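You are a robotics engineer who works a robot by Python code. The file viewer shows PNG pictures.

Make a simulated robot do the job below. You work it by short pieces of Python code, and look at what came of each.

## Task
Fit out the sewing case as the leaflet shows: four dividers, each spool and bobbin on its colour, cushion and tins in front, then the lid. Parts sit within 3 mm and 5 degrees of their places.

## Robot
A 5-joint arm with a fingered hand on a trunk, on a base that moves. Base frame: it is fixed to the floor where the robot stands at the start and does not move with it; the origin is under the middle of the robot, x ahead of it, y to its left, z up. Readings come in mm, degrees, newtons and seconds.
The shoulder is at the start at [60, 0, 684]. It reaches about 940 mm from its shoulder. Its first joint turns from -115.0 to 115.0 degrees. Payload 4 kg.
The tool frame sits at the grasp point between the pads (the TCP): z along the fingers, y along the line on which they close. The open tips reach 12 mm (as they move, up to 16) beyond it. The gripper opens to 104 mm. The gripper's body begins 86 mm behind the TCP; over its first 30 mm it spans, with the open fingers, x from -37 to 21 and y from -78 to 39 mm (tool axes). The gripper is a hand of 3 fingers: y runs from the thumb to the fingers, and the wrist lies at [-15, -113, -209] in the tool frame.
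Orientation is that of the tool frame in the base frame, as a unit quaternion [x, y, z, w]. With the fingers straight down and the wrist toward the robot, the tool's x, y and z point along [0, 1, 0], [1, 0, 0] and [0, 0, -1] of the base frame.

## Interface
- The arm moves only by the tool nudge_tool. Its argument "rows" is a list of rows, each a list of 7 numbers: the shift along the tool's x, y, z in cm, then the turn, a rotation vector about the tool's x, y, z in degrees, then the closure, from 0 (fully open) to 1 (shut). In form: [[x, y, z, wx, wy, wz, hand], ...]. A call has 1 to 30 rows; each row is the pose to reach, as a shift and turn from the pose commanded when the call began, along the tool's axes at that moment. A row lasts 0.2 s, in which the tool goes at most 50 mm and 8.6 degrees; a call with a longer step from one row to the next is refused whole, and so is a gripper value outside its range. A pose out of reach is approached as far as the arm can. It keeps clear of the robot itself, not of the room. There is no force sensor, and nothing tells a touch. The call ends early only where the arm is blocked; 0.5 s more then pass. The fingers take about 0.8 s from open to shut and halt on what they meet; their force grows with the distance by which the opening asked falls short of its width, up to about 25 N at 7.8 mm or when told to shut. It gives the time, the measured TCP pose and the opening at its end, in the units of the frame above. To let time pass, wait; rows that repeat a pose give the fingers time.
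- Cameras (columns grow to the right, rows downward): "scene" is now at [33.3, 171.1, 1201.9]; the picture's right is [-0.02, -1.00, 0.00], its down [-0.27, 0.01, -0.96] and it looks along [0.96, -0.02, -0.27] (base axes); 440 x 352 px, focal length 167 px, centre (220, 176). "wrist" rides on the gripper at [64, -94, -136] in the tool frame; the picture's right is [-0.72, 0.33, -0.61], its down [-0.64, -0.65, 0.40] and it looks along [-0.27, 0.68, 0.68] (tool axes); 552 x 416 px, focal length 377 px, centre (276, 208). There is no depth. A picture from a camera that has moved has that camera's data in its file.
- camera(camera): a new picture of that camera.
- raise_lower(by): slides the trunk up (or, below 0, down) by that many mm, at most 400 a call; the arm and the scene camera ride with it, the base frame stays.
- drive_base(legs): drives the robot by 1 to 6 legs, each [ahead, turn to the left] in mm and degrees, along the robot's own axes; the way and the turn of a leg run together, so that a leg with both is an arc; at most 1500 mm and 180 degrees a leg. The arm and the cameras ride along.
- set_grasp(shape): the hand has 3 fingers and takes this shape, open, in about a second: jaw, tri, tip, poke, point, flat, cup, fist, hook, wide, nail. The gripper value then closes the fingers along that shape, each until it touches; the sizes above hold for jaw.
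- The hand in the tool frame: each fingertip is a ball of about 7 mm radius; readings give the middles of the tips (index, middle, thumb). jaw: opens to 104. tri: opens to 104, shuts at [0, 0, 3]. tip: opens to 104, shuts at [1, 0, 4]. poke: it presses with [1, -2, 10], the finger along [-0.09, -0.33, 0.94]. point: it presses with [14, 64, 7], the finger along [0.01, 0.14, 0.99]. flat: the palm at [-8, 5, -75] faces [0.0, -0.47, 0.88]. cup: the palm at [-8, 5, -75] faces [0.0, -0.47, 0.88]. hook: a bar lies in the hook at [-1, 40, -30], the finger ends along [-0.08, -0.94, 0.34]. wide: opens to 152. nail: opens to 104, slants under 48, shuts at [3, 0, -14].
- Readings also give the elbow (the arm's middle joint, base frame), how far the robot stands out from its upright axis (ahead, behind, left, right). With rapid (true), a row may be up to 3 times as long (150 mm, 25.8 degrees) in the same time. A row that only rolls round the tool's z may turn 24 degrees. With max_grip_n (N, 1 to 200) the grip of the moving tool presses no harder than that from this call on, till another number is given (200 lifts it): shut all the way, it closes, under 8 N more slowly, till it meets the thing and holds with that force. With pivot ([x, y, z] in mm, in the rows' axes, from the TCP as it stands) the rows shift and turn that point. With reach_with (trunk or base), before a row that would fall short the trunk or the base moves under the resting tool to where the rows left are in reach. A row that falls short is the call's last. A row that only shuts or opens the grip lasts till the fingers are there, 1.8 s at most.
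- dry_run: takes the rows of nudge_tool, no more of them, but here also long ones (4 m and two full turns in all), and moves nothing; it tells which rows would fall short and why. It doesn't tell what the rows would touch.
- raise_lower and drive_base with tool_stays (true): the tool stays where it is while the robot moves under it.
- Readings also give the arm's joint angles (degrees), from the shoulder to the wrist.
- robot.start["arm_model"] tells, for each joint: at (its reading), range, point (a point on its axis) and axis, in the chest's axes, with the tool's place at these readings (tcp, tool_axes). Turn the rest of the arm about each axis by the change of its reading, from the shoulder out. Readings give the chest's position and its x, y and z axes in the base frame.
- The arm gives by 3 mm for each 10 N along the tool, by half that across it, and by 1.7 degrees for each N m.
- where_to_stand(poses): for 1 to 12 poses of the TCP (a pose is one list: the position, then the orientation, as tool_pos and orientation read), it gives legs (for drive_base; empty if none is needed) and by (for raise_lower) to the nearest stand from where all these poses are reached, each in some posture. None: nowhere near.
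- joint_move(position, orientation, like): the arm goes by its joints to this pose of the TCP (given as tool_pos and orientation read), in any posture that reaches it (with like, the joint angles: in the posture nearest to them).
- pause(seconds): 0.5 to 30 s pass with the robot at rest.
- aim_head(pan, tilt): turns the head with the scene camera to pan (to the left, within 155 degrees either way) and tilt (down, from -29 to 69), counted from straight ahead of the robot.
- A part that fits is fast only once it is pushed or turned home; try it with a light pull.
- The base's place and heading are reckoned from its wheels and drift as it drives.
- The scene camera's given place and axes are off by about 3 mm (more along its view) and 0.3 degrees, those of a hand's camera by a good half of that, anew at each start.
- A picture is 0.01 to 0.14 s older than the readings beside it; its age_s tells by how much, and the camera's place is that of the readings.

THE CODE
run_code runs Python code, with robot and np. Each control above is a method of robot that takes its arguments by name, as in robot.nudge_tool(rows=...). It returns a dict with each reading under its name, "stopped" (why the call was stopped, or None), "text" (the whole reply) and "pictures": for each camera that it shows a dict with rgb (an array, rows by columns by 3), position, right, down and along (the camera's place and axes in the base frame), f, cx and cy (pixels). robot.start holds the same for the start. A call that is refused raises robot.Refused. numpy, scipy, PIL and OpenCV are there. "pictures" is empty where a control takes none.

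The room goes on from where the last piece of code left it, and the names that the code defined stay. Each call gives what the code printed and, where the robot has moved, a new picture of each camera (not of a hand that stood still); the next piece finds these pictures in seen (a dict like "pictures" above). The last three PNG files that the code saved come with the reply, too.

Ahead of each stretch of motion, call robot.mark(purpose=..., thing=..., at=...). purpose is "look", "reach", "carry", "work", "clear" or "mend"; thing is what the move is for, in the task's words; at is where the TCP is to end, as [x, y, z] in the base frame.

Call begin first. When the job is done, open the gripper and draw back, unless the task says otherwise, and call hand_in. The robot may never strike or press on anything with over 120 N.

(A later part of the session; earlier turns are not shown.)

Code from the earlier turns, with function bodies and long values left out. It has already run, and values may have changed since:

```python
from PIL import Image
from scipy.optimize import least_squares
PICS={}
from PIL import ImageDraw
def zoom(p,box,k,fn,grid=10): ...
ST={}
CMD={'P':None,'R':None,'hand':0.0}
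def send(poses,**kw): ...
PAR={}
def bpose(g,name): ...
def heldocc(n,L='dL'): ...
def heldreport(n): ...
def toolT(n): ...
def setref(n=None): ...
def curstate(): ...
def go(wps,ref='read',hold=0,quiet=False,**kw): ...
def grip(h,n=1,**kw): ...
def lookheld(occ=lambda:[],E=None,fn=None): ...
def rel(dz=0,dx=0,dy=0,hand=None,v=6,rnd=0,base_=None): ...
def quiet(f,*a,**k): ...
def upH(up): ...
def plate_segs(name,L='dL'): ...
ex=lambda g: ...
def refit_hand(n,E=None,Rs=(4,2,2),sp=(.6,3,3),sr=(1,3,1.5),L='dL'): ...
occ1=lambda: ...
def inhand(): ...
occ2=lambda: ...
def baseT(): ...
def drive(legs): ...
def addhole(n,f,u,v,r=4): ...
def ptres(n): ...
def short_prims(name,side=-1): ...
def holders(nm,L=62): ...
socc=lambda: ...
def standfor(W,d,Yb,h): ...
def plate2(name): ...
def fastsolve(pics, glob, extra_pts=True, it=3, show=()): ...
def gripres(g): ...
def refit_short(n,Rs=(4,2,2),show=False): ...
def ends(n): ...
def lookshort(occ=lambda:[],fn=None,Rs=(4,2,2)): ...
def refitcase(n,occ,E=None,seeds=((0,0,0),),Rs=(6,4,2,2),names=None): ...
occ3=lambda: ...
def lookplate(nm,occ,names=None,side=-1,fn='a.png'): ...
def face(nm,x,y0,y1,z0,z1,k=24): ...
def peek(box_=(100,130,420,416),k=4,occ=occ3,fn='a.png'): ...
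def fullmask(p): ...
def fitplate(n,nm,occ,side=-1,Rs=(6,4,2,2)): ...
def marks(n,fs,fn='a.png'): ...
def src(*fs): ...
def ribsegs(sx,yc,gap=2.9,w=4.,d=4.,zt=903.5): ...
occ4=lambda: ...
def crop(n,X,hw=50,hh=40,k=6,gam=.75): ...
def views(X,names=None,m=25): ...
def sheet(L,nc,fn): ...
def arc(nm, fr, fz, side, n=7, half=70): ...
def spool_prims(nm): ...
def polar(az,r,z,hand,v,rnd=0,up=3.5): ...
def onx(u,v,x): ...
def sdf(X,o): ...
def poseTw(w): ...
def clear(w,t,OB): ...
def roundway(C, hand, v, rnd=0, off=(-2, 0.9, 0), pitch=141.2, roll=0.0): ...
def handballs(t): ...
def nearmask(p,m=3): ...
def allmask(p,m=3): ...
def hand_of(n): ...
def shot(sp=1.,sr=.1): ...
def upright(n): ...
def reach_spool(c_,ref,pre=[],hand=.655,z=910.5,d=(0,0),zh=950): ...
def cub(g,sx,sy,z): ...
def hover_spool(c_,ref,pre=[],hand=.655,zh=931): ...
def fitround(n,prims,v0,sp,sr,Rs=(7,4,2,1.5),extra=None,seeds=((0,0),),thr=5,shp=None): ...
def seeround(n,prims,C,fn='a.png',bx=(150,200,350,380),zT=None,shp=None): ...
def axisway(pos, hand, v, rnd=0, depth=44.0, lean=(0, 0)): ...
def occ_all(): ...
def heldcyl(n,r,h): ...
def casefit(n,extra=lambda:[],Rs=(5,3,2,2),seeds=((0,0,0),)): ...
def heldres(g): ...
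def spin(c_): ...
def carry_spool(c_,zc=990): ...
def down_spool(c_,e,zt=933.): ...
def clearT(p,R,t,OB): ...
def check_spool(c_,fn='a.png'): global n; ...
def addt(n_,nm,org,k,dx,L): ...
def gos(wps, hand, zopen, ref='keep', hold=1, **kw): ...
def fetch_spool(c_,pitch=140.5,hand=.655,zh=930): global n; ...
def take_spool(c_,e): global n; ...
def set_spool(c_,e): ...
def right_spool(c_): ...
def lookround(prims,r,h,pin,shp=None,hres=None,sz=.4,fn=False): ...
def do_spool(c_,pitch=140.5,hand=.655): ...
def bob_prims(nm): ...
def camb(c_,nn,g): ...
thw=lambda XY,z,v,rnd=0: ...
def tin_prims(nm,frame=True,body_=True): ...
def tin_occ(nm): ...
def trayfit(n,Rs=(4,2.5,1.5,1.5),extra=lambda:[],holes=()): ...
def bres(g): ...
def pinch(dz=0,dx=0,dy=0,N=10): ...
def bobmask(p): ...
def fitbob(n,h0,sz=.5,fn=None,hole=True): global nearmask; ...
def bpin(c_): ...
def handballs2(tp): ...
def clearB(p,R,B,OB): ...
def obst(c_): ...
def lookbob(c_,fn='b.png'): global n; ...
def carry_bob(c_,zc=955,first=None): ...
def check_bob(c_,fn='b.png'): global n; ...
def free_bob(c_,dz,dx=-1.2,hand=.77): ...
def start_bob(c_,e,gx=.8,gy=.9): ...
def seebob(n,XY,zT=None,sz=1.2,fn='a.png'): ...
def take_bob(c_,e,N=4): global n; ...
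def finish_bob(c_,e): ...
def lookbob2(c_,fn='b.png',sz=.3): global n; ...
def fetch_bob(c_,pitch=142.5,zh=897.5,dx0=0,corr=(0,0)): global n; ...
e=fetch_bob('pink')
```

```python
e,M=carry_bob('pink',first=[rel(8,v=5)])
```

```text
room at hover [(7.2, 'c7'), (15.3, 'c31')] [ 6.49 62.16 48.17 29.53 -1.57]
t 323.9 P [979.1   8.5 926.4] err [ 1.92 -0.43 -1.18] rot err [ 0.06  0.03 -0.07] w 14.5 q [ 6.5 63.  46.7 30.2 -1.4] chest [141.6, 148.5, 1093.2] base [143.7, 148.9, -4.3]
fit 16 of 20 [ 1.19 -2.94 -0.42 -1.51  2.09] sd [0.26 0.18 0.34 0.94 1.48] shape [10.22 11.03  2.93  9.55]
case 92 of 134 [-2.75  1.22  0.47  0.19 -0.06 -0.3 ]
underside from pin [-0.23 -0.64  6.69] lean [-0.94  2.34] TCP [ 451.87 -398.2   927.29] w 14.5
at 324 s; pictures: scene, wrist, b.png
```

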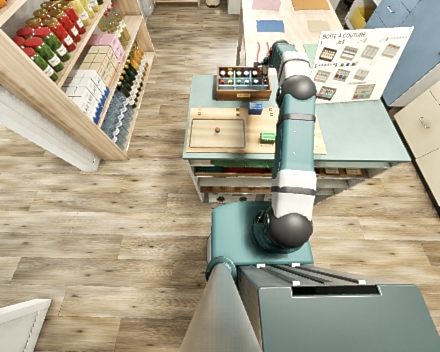

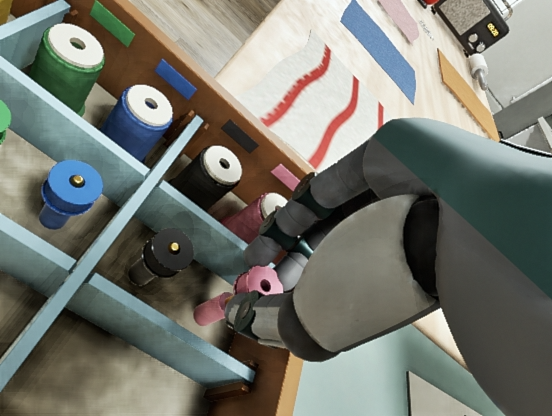

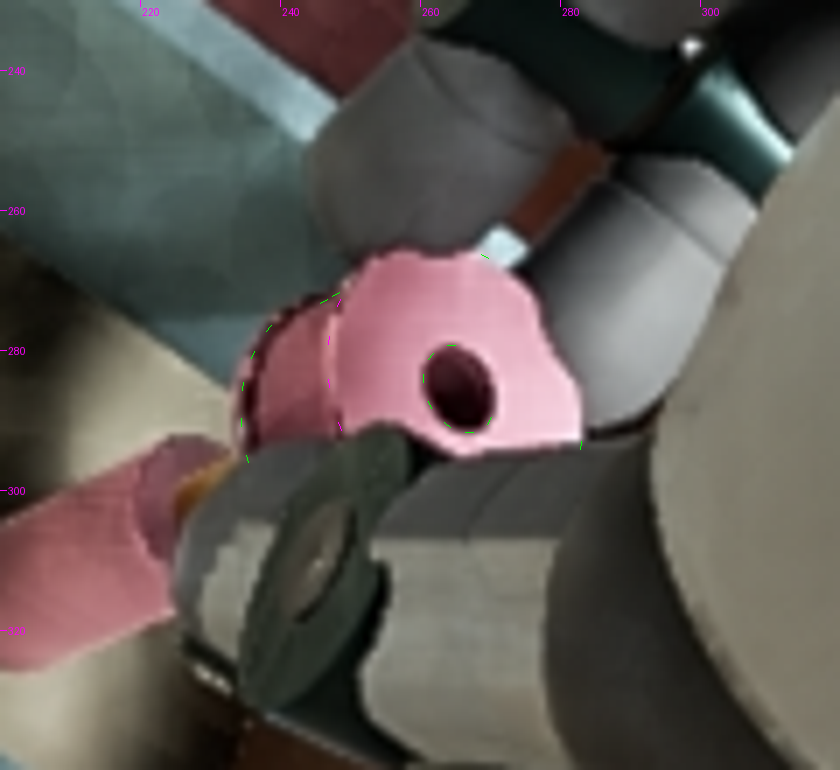

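```python
e,short=start_bob('pink',e,.7,.8)
```

```text
t 324.9 P [978.5  10.5 919. ] err [ 1.1   1.08 -0.68] rot err [ 0.06  0.02 -0.11] w 14.5 q [ 6.4 63.3 47.3 29.2 -1.4] chest [141.5, 148.6, 1093.2] base [143.8, 148.9, -4.3]
fit 17 of 20 [ 1.25 -2.96 -0.46 -1.73  1.74] sd [0.26 0.18 0.34 0.93 1.49] shape [10.2  11.1   2.94  9.54]
case 86 of 130 [-1.91 -1.33  0.73  0.11 -0.1  -0.31]
underside from pin [-1.02 -0.08 -1.3 ] lean [-1.23  2.52] TCP [ 450.97 -397.58  919.33] w 14.5
shift in hand [ 0.05 -0.02 -0.04 -0.21 -0.35  0.  ] short by -0.06850605382901431
at 325 s; pictures: scene, wrist, b.png
```

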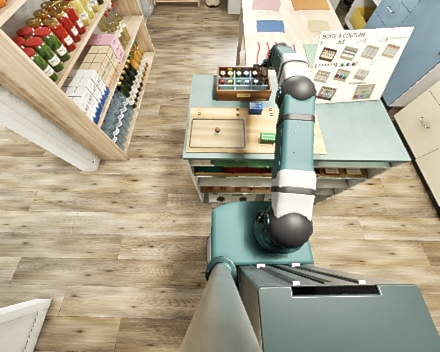

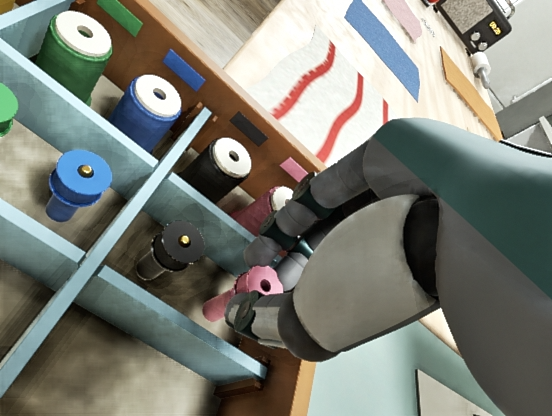

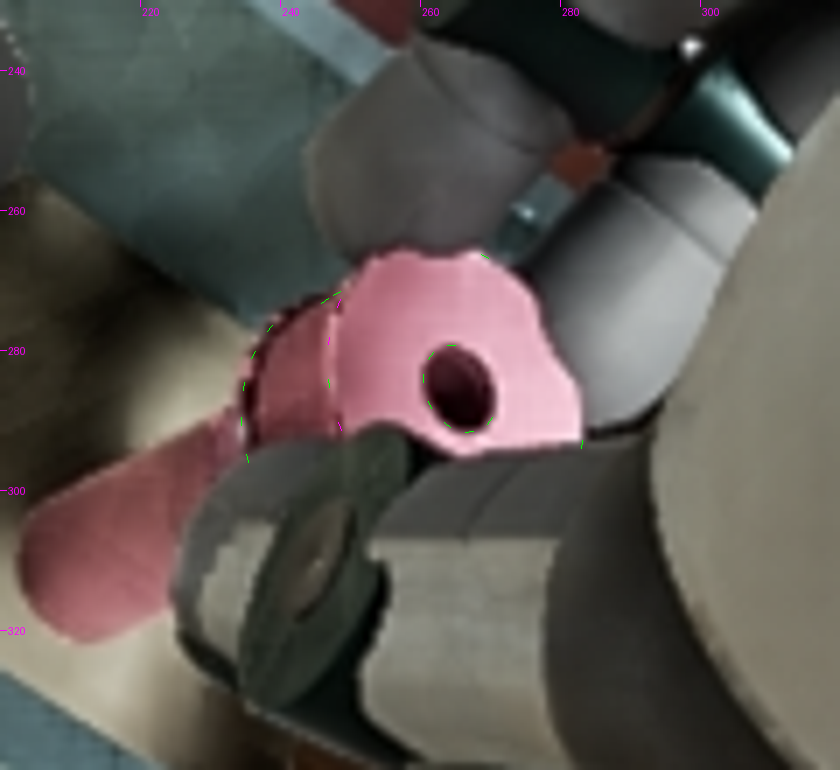

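```python
e=e.copy(); e[0]*=1.8
finish_bob('pink',e)
```

```text
release at 910.75
fit 18 of 20 [ 0.9  -3.34 -0.46 -1.58  1.57] sd [0.26 0.19 0.34 1.   1.41] shape [10.15 11.31  3.04  9.55]
case 80 of 122 [-1.66 -0.54  0.66  0.21 -0.08 -0.35]
underside from pin [-0.17  0.04 -9.69] lean [-1.41  2.4 ] TCP [ 452.15 -397.12  910.96] w 14.2
short by 0.21055306190714873 shift [-0.35 -0.38 -0.01  0.15 -0.18  0.  ]
327.1 20.4 [[6.2, 17.1, 4.8], [-11.7, 18.4, 3.3], [0.4, -19.3, 3.3]]
case 83 of 121 [-1.65 -0.62  0.71  0.22 -0.09 -0.33]
bobbin top from pin 0.149991763739024 -0.07089944523141867 908.5655272125695 21 TCP [ 452.32 -397.14  911.25]
at 327 s; pictures: scene, wrist, b.png
```

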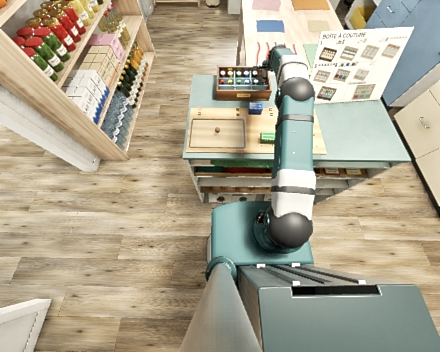

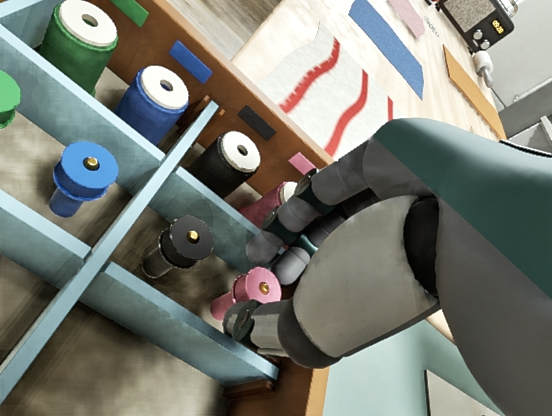

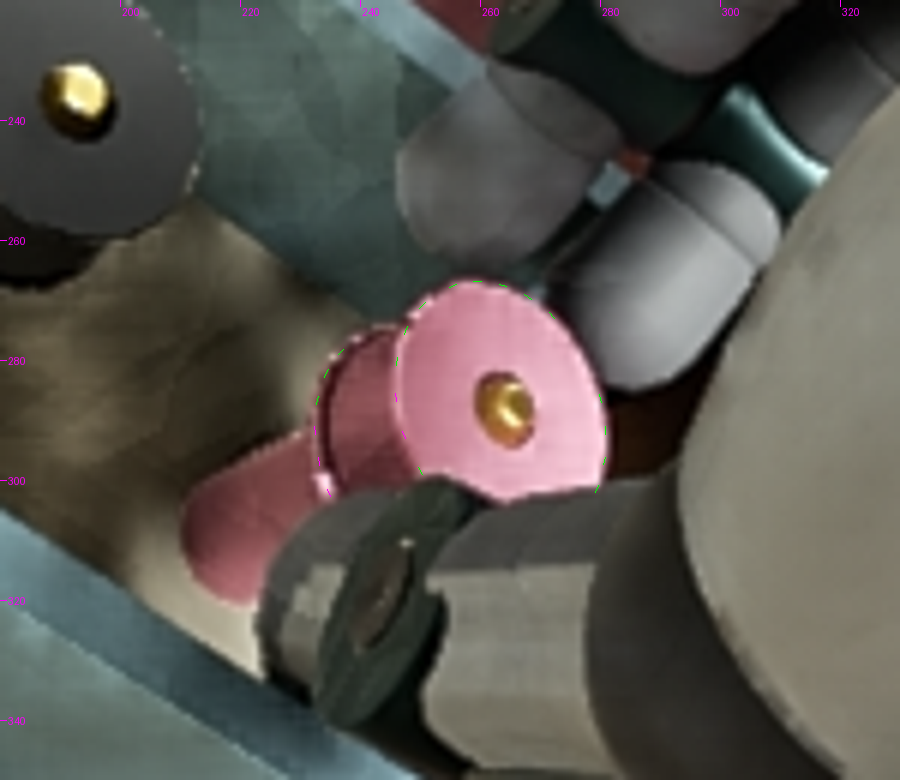

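```python
import os
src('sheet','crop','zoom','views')
try:
    sheet(['s1','w1','s2','wA','wB','s3','w3','wC','wD','wE','wF','wG'])
except Exception as ex: print(ex)
```

```text
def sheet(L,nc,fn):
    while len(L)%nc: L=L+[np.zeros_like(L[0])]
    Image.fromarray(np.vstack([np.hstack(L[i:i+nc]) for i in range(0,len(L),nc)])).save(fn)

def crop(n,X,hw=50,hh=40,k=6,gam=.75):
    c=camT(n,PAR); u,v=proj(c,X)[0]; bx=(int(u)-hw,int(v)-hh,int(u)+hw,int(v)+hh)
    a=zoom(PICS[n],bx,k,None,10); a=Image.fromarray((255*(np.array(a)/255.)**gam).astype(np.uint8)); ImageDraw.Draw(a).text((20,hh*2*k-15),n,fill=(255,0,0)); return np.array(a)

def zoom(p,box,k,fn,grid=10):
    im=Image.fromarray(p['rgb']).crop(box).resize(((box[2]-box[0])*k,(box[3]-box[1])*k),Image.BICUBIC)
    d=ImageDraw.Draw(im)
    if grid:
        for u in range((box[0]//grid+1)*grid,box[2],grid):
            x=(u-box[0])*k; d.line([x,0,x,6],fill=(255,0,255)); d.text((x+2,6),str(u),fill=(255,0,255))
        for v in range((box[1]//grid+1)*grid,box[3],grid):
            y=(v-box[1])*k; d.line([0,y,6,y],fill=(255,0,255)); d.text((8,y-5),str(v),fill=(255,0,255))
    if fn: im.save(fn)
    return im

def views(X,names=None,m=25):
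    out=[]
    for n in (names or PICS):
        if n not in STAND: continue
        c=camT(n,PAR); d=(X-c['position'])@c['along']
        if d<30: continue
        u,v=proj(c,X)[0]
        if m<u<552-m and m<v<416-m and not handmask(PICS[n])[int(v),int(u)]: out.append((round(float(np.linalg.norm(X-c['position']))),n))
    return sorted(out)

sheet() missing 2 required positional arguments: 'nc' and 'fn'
at 327 s; pictures: none, as the robot has not moved
```

```python
v=views(np.array([400,-700,990.]),m=60); print(v[:20])
L=[]
for nm in ['wA','wB','w3','wC','wD','wE']:
    im=Image.fromarray(PICS[nm]['rgb']); ImageDraw.Draw(im).text((5,5),nm,fill=(255,0,0)); L.append(np.array(im))
sheet(L,3,'a.png')
```

```text
[(460, 'p53'), (502, 'wT'), (503, 'p20'), (504, 'p18'), (505, 'p19')]
at 327 s; pictures: a.png
```

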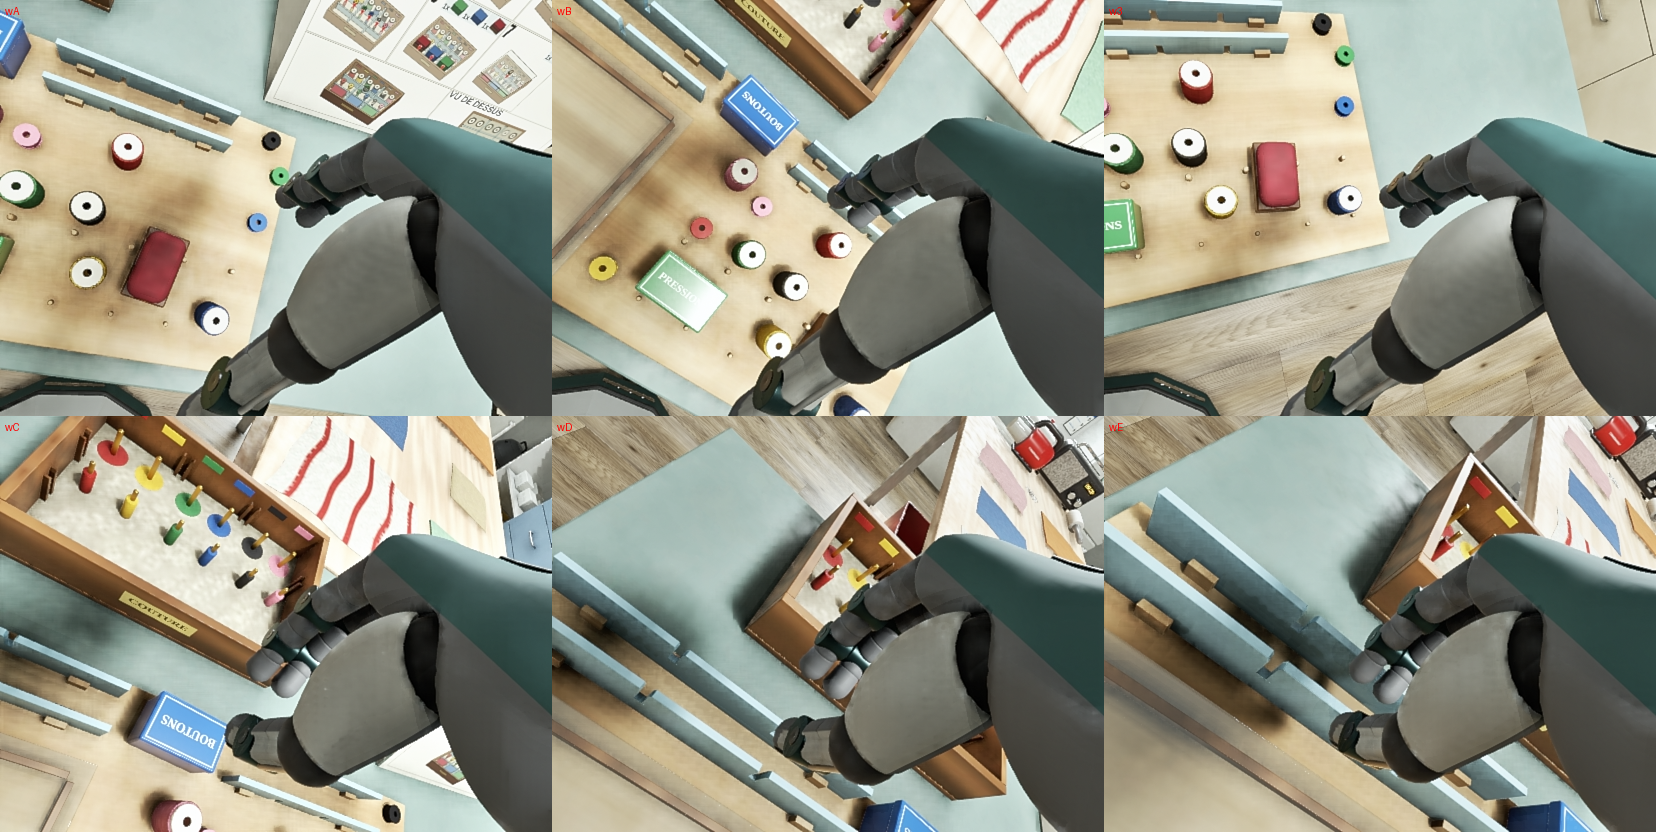

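```python
L=[]
for nm in ['w1','p53','wT','p20','p18','wS']:
    im=Image.fromarray(PICS[nm]['rgb']); ImageDraw.Draw(im).text((5,5),nm,fill=(255,0,0)); L.append(np.array(im))
sheet(L,3,'a.png')
zoom(PICS['wA'],(270,0,552,150),5,'b.png',0)
print(os.listdir('pics')[:10],len(os.listdir('pics')))
```

```text
['485_wrist.png', '115_wrist.png', '516_wrist.png', '136_wrist.png', '001_scene.png', '103_wrist.json', '463_wrist.json', '585_wrist.png', '799_wrist.json', '257_scene.png'] 1614
at 327 s; pictures: a.png, b.png
```

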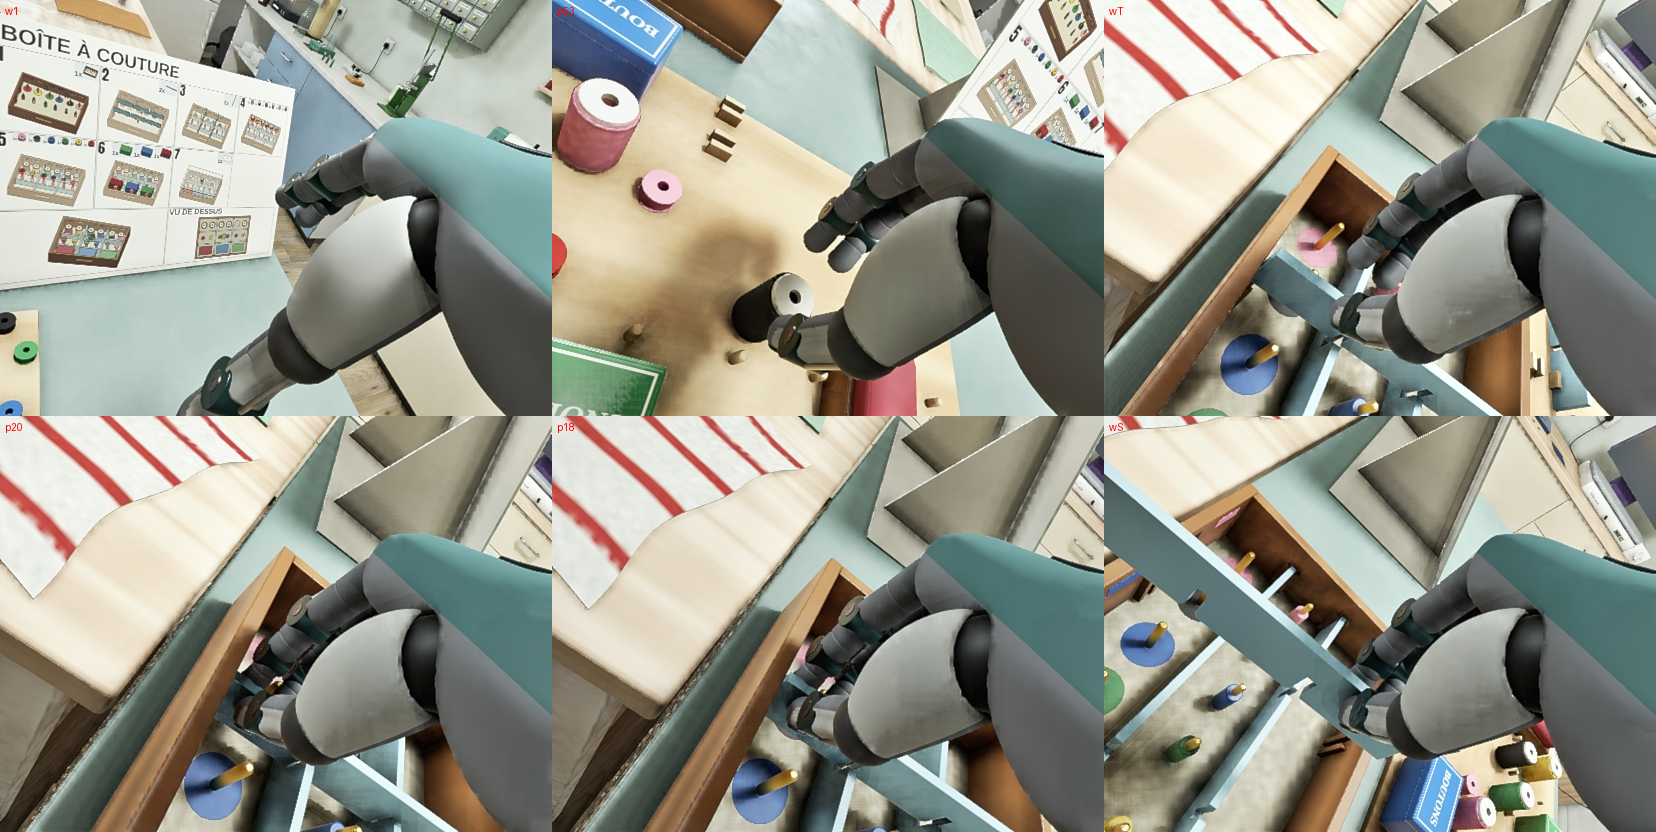

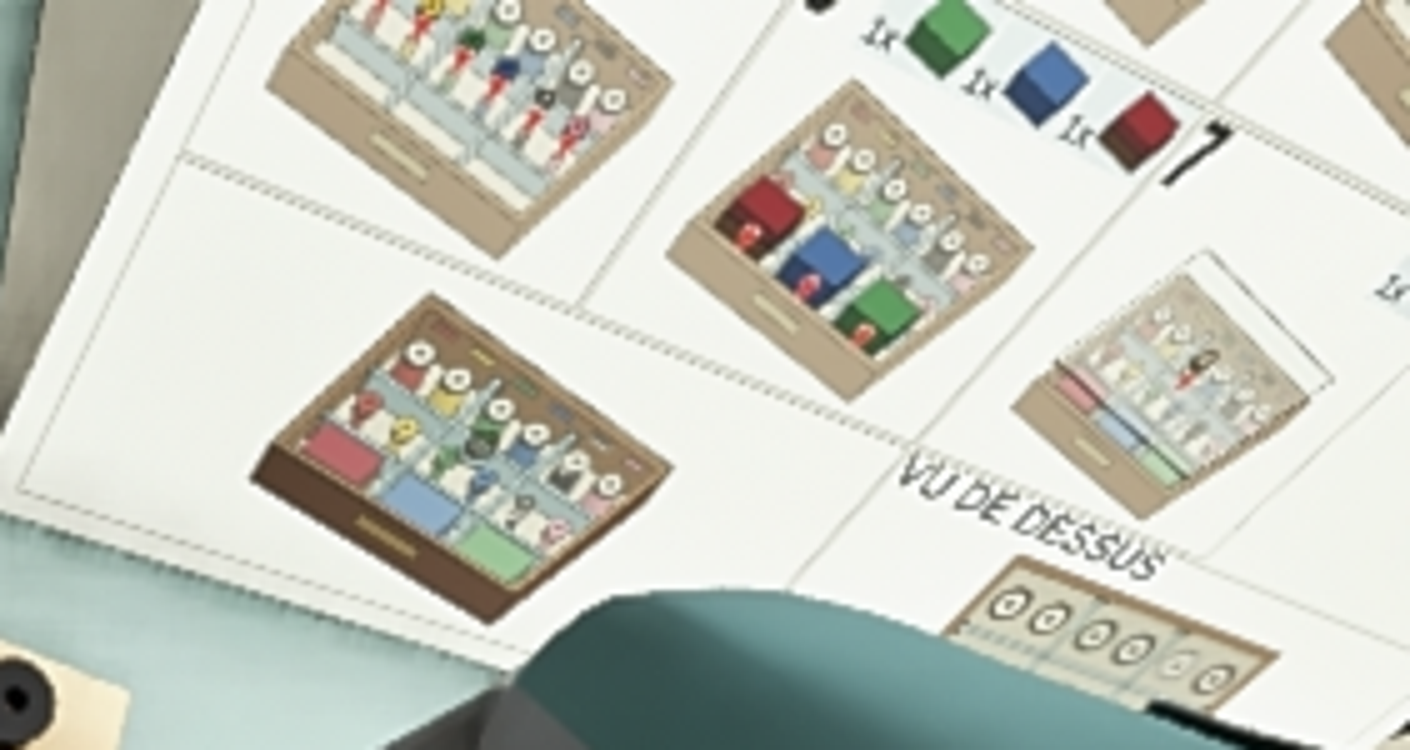

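```python
zoom(PICS['w1'],(185,205,265,270),14,'a.png',5)
import json,glob
fs=sorted(glob.glob('pics/*_wrist.png'))[:16]; print(fs)
L=[]
for f in fs:
    im=Image.open(f).convert('RGB').resize((368,277)); ImageDraw.Draw(im).text((5,5),f,fill=(255,0,0)); L.append(np.array(im))
sheet(L,4,'b.png')
```

```text
['pics/000_wrist.png', 'pics/001_wrist.png', 'pics/012_wrist.png', 'pics/014_wrist.png', 'pics/015_wrist.png', 'pics/016_wrist.png', 'pics/017_wrist.png', 'pics/018_wrist.png', 'pics/028_wrist.png', 'pics/035_wrist.png', 'pics/064_wrist.png', 'pics/067_wrist.png', 'pics/068_wrist.png', 'pics/069_wrist.png', 'pics/070_wrist.png', 'pics/072_wrist.png']
at 327 s; pictures: a.png, b.png
```

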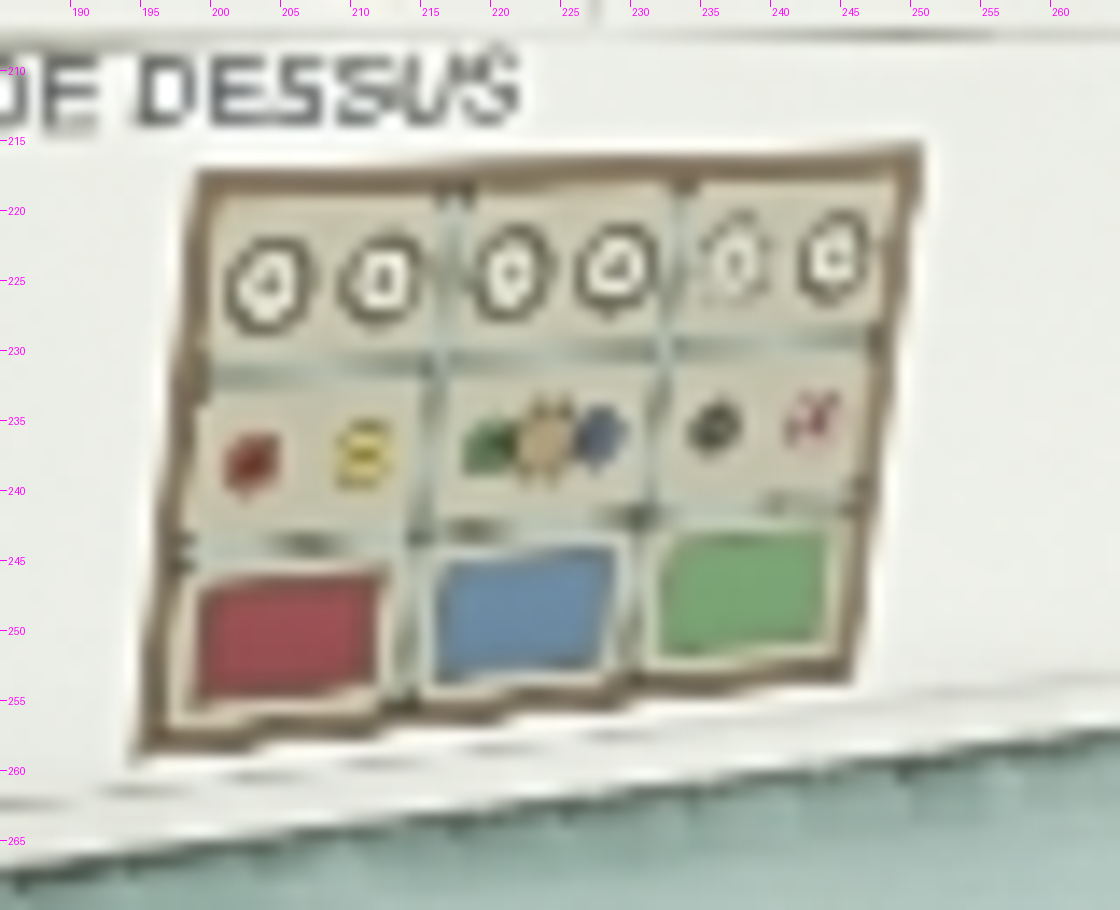

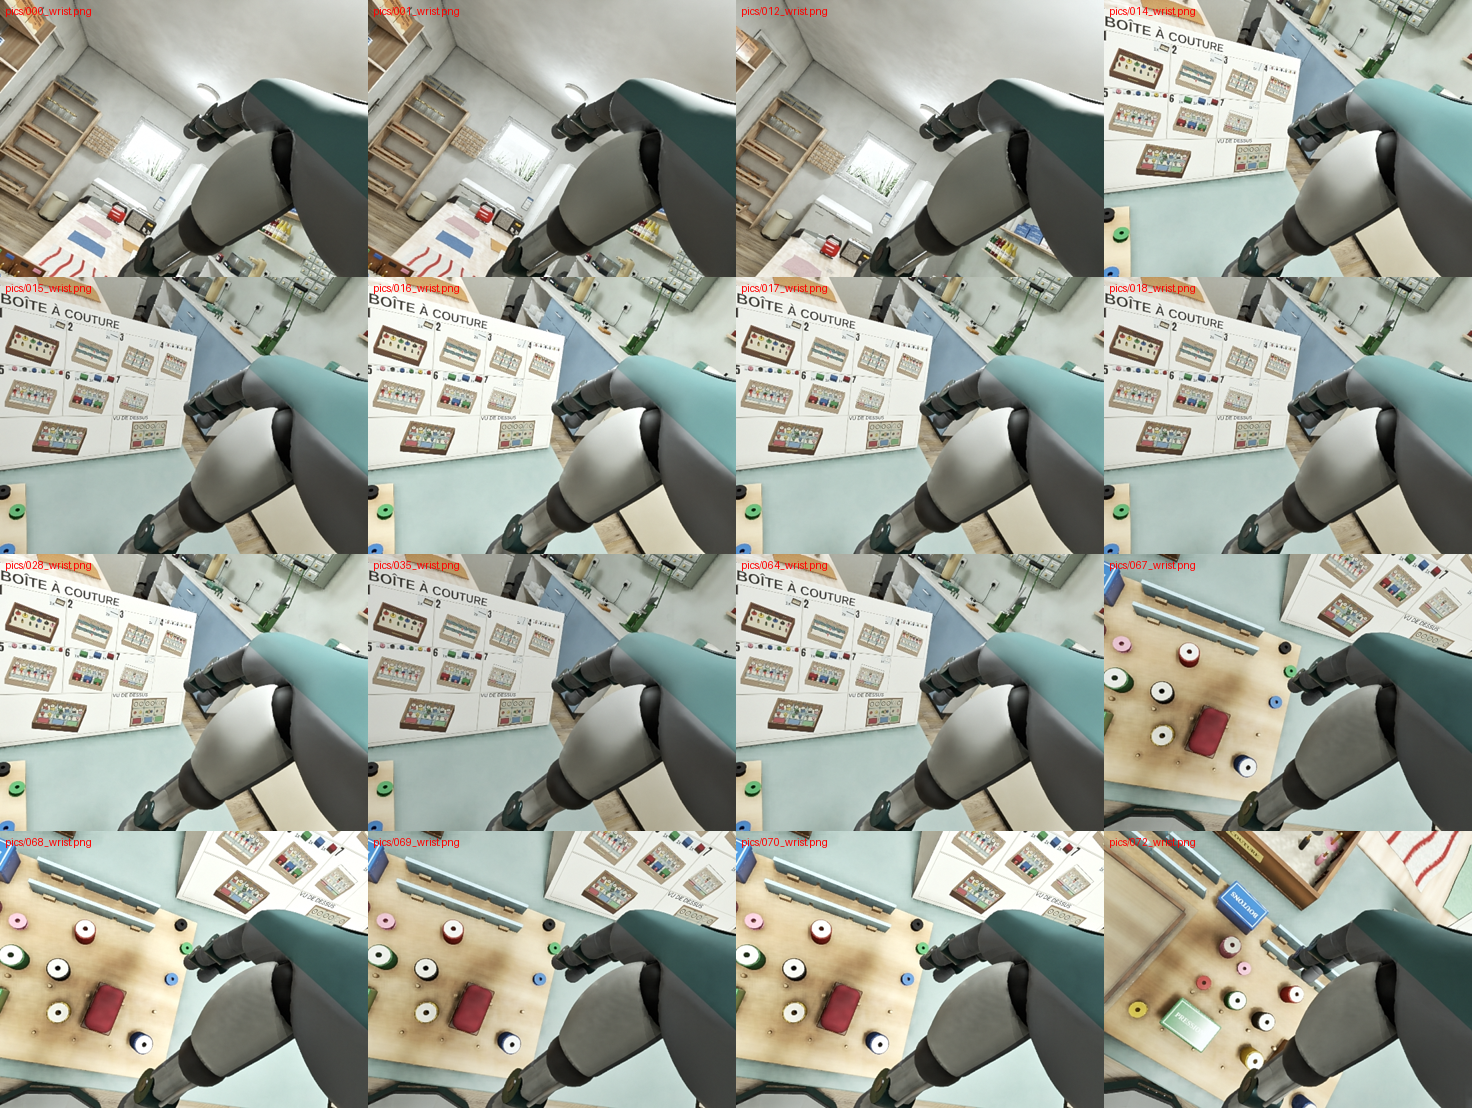

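```python
import cv2
from scipy.ndimage import gaussian_filter
ims=[np.array(Image.open(f'pics/{k:03d}_wrist.png').convert('RGB')).astype(float) for k in (15,16,17,18,28,35,64)]
box_=(188,210,258,265)
A_=np.mean([im[box_[1]:box_[3],box_[0]:box_[2]] for im in ims],0)
SS=4
uu,vv=np.meshgrid((np.arange((box_[2]-box_[0])*SS)+.5)/SS+box_[0],(np.arange((box_[3]-box_[1])*SS)+.5)/SS+box_[1])
def soft(d,w=.8): return np.clip(.5-d/(2*w),0,1)
def rect(X,Y,cx,cy,a,b): return soft(np.abs(X-cx)-a)*soft(np.abs(Y-cy)-b)
def layers(p):
    src_=np.array(p[:8]).reshape(4,2).astype(np.float64); dst=np.array([[98.5,143.5],[98.5,-143.5],[-98.5,-143.5],[-98.5,143.5]])
    A=[];b=[]
    for (u,v),(x,y) in zip(src_,dst):
        A+= [[u,v,1,0,0,0,-u*x,-v*x],[0,0,0,u,v,1,-u*y,-v*y]]; b+=[x,y]
    h=np.r_[np.linalg.solve(A,b),1].reshape(3,3); W=h[2,0]*uu+h[2,1]*vv+1
    X=(h[0,0]*uu+h[0,1]*vv+h[0,2])/W; Y=(h[1,0]*uu+h[1,1]*vv+h[1,2])/W
    out=rect(X,Y,0,0,98.5,143.5); inn=rect(X,Y,0,0,90,135)
    div=inn*np.maximum.reduce([soft(np.abs(np.abs(X)-30)-2.7),soft(np.abs(np.abs(Y)-45)-2.7)])
    Ls=[np.ones_like(X),out,inn,div]
    for i in range(3): Ls.append(rect(X,Y,p[8+2*i],p[9+2*i],p[14],p[15]))
    for y in (108,67.5,22.5,-22.5,-67.5,-108):
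        d=np.hypot(X-60,Y-y); Ls+=[soft(d-16),soft(d-11)]; Ls.append(soft(np.hypot(X,Y-y)-10))
    Ls.append(soft(np.hypot(X,Y)-12))
    Ls=[gaussian_filter(l,p[16]*SS).reshape(A_.shape[0],SS,A_.shape[1],SS).mean((1,3)).ravel() for l in Ls]
    return np.array(Ls).T,(X,Y)
def res(p):
    B,_=layers(p); y=A_.reshape(-1,3); m=np.ones(A_.shape[:2],bool); m[:5,:40]=False; m[47:,45:]=False; m[52:]=False; m=m.ravel()
    c=np.linalg.lstsq(B[m],y[m],rcond=None)[0]; res.img=(B@c).reshape(A_.shape); return (B[m]@c-y[m]).ravel()
p0=[199,217,251,215.2,245.7,253.9,194.5,259.2,-61,91,-61,0,-61,-91,21,34,.4]
s=least_squares(res,p0,diff_step=None,x_scale=[.2]*8+[1]*8+[.1],loss='soft_l1',f_scale=10,max_nfev=30); print(np.round(s.x,2)); res(s.x)
Image.fromarray(np.hstack([A_,res.img]).clip(0,255).astype(np.uint8)).resize((1400,550),Image.BICUBIC).save('a.png')
```

```text
[198.66 217.48 250.79 215.72 245.77 253.61 194.42 259.37 -61.25  90.87 -61.18  -0.17 -60.81 -90.99  21.62  34.72   0.27]
at 327 s; pictures: a.png
```

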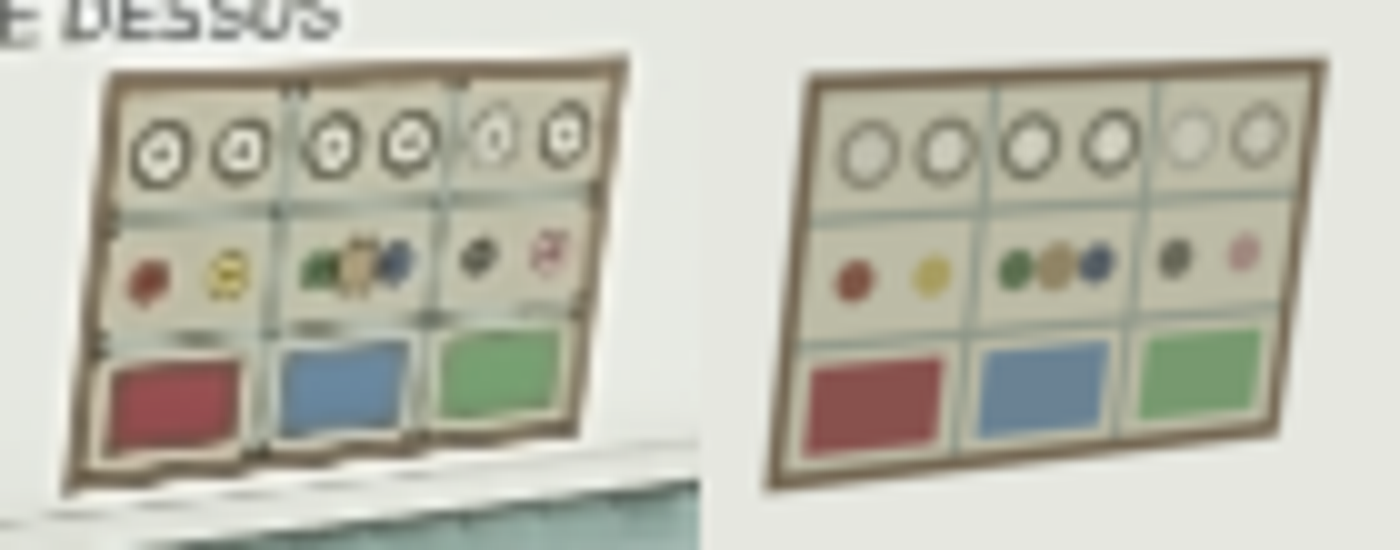

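```python
for nm in ('TG','TB','CU'):
    print(nm,views(bpose(PAR,nm)[0],m=45)[:8])
L=[crop(v[1],bpose(PAR,'TB')[0]-[0,0,15],100,95,4,.8) for v in views(bpose(PAR,'TB')[0],m=70)[:2]]+[crop(v[1],bpose(PAR,'TG')[0]-[0,0,15],100,95,4,.8) for v in views(bpose(PAR,'TG')[0],m=60)[:2]]
sheet(L,2,'a.png')
L=[crop(v[1],bpose(PAR,'CU')[0]-[0,0,5],100,95,4,.6) for v in views(bpose(PAR,'CU')[0],m=30)[:4]]
sheet(L,2,'b.png')
```

```text
TG [(364, 'wB')]
TB [(189, 'p107'), (190, 'p108'), (197, 'p106'), (212, 'p61'), (213, 'p60'), (224, 'p59'), (238, 'p66'), (245, 'p41')]
CU [(171, 'p48'), (171, 'p49'), (186, 'p47'), (378, 'wA'), (388, 'w3'), (440, 'wR')]
at 327 s; pictures: a.png, b.png
```

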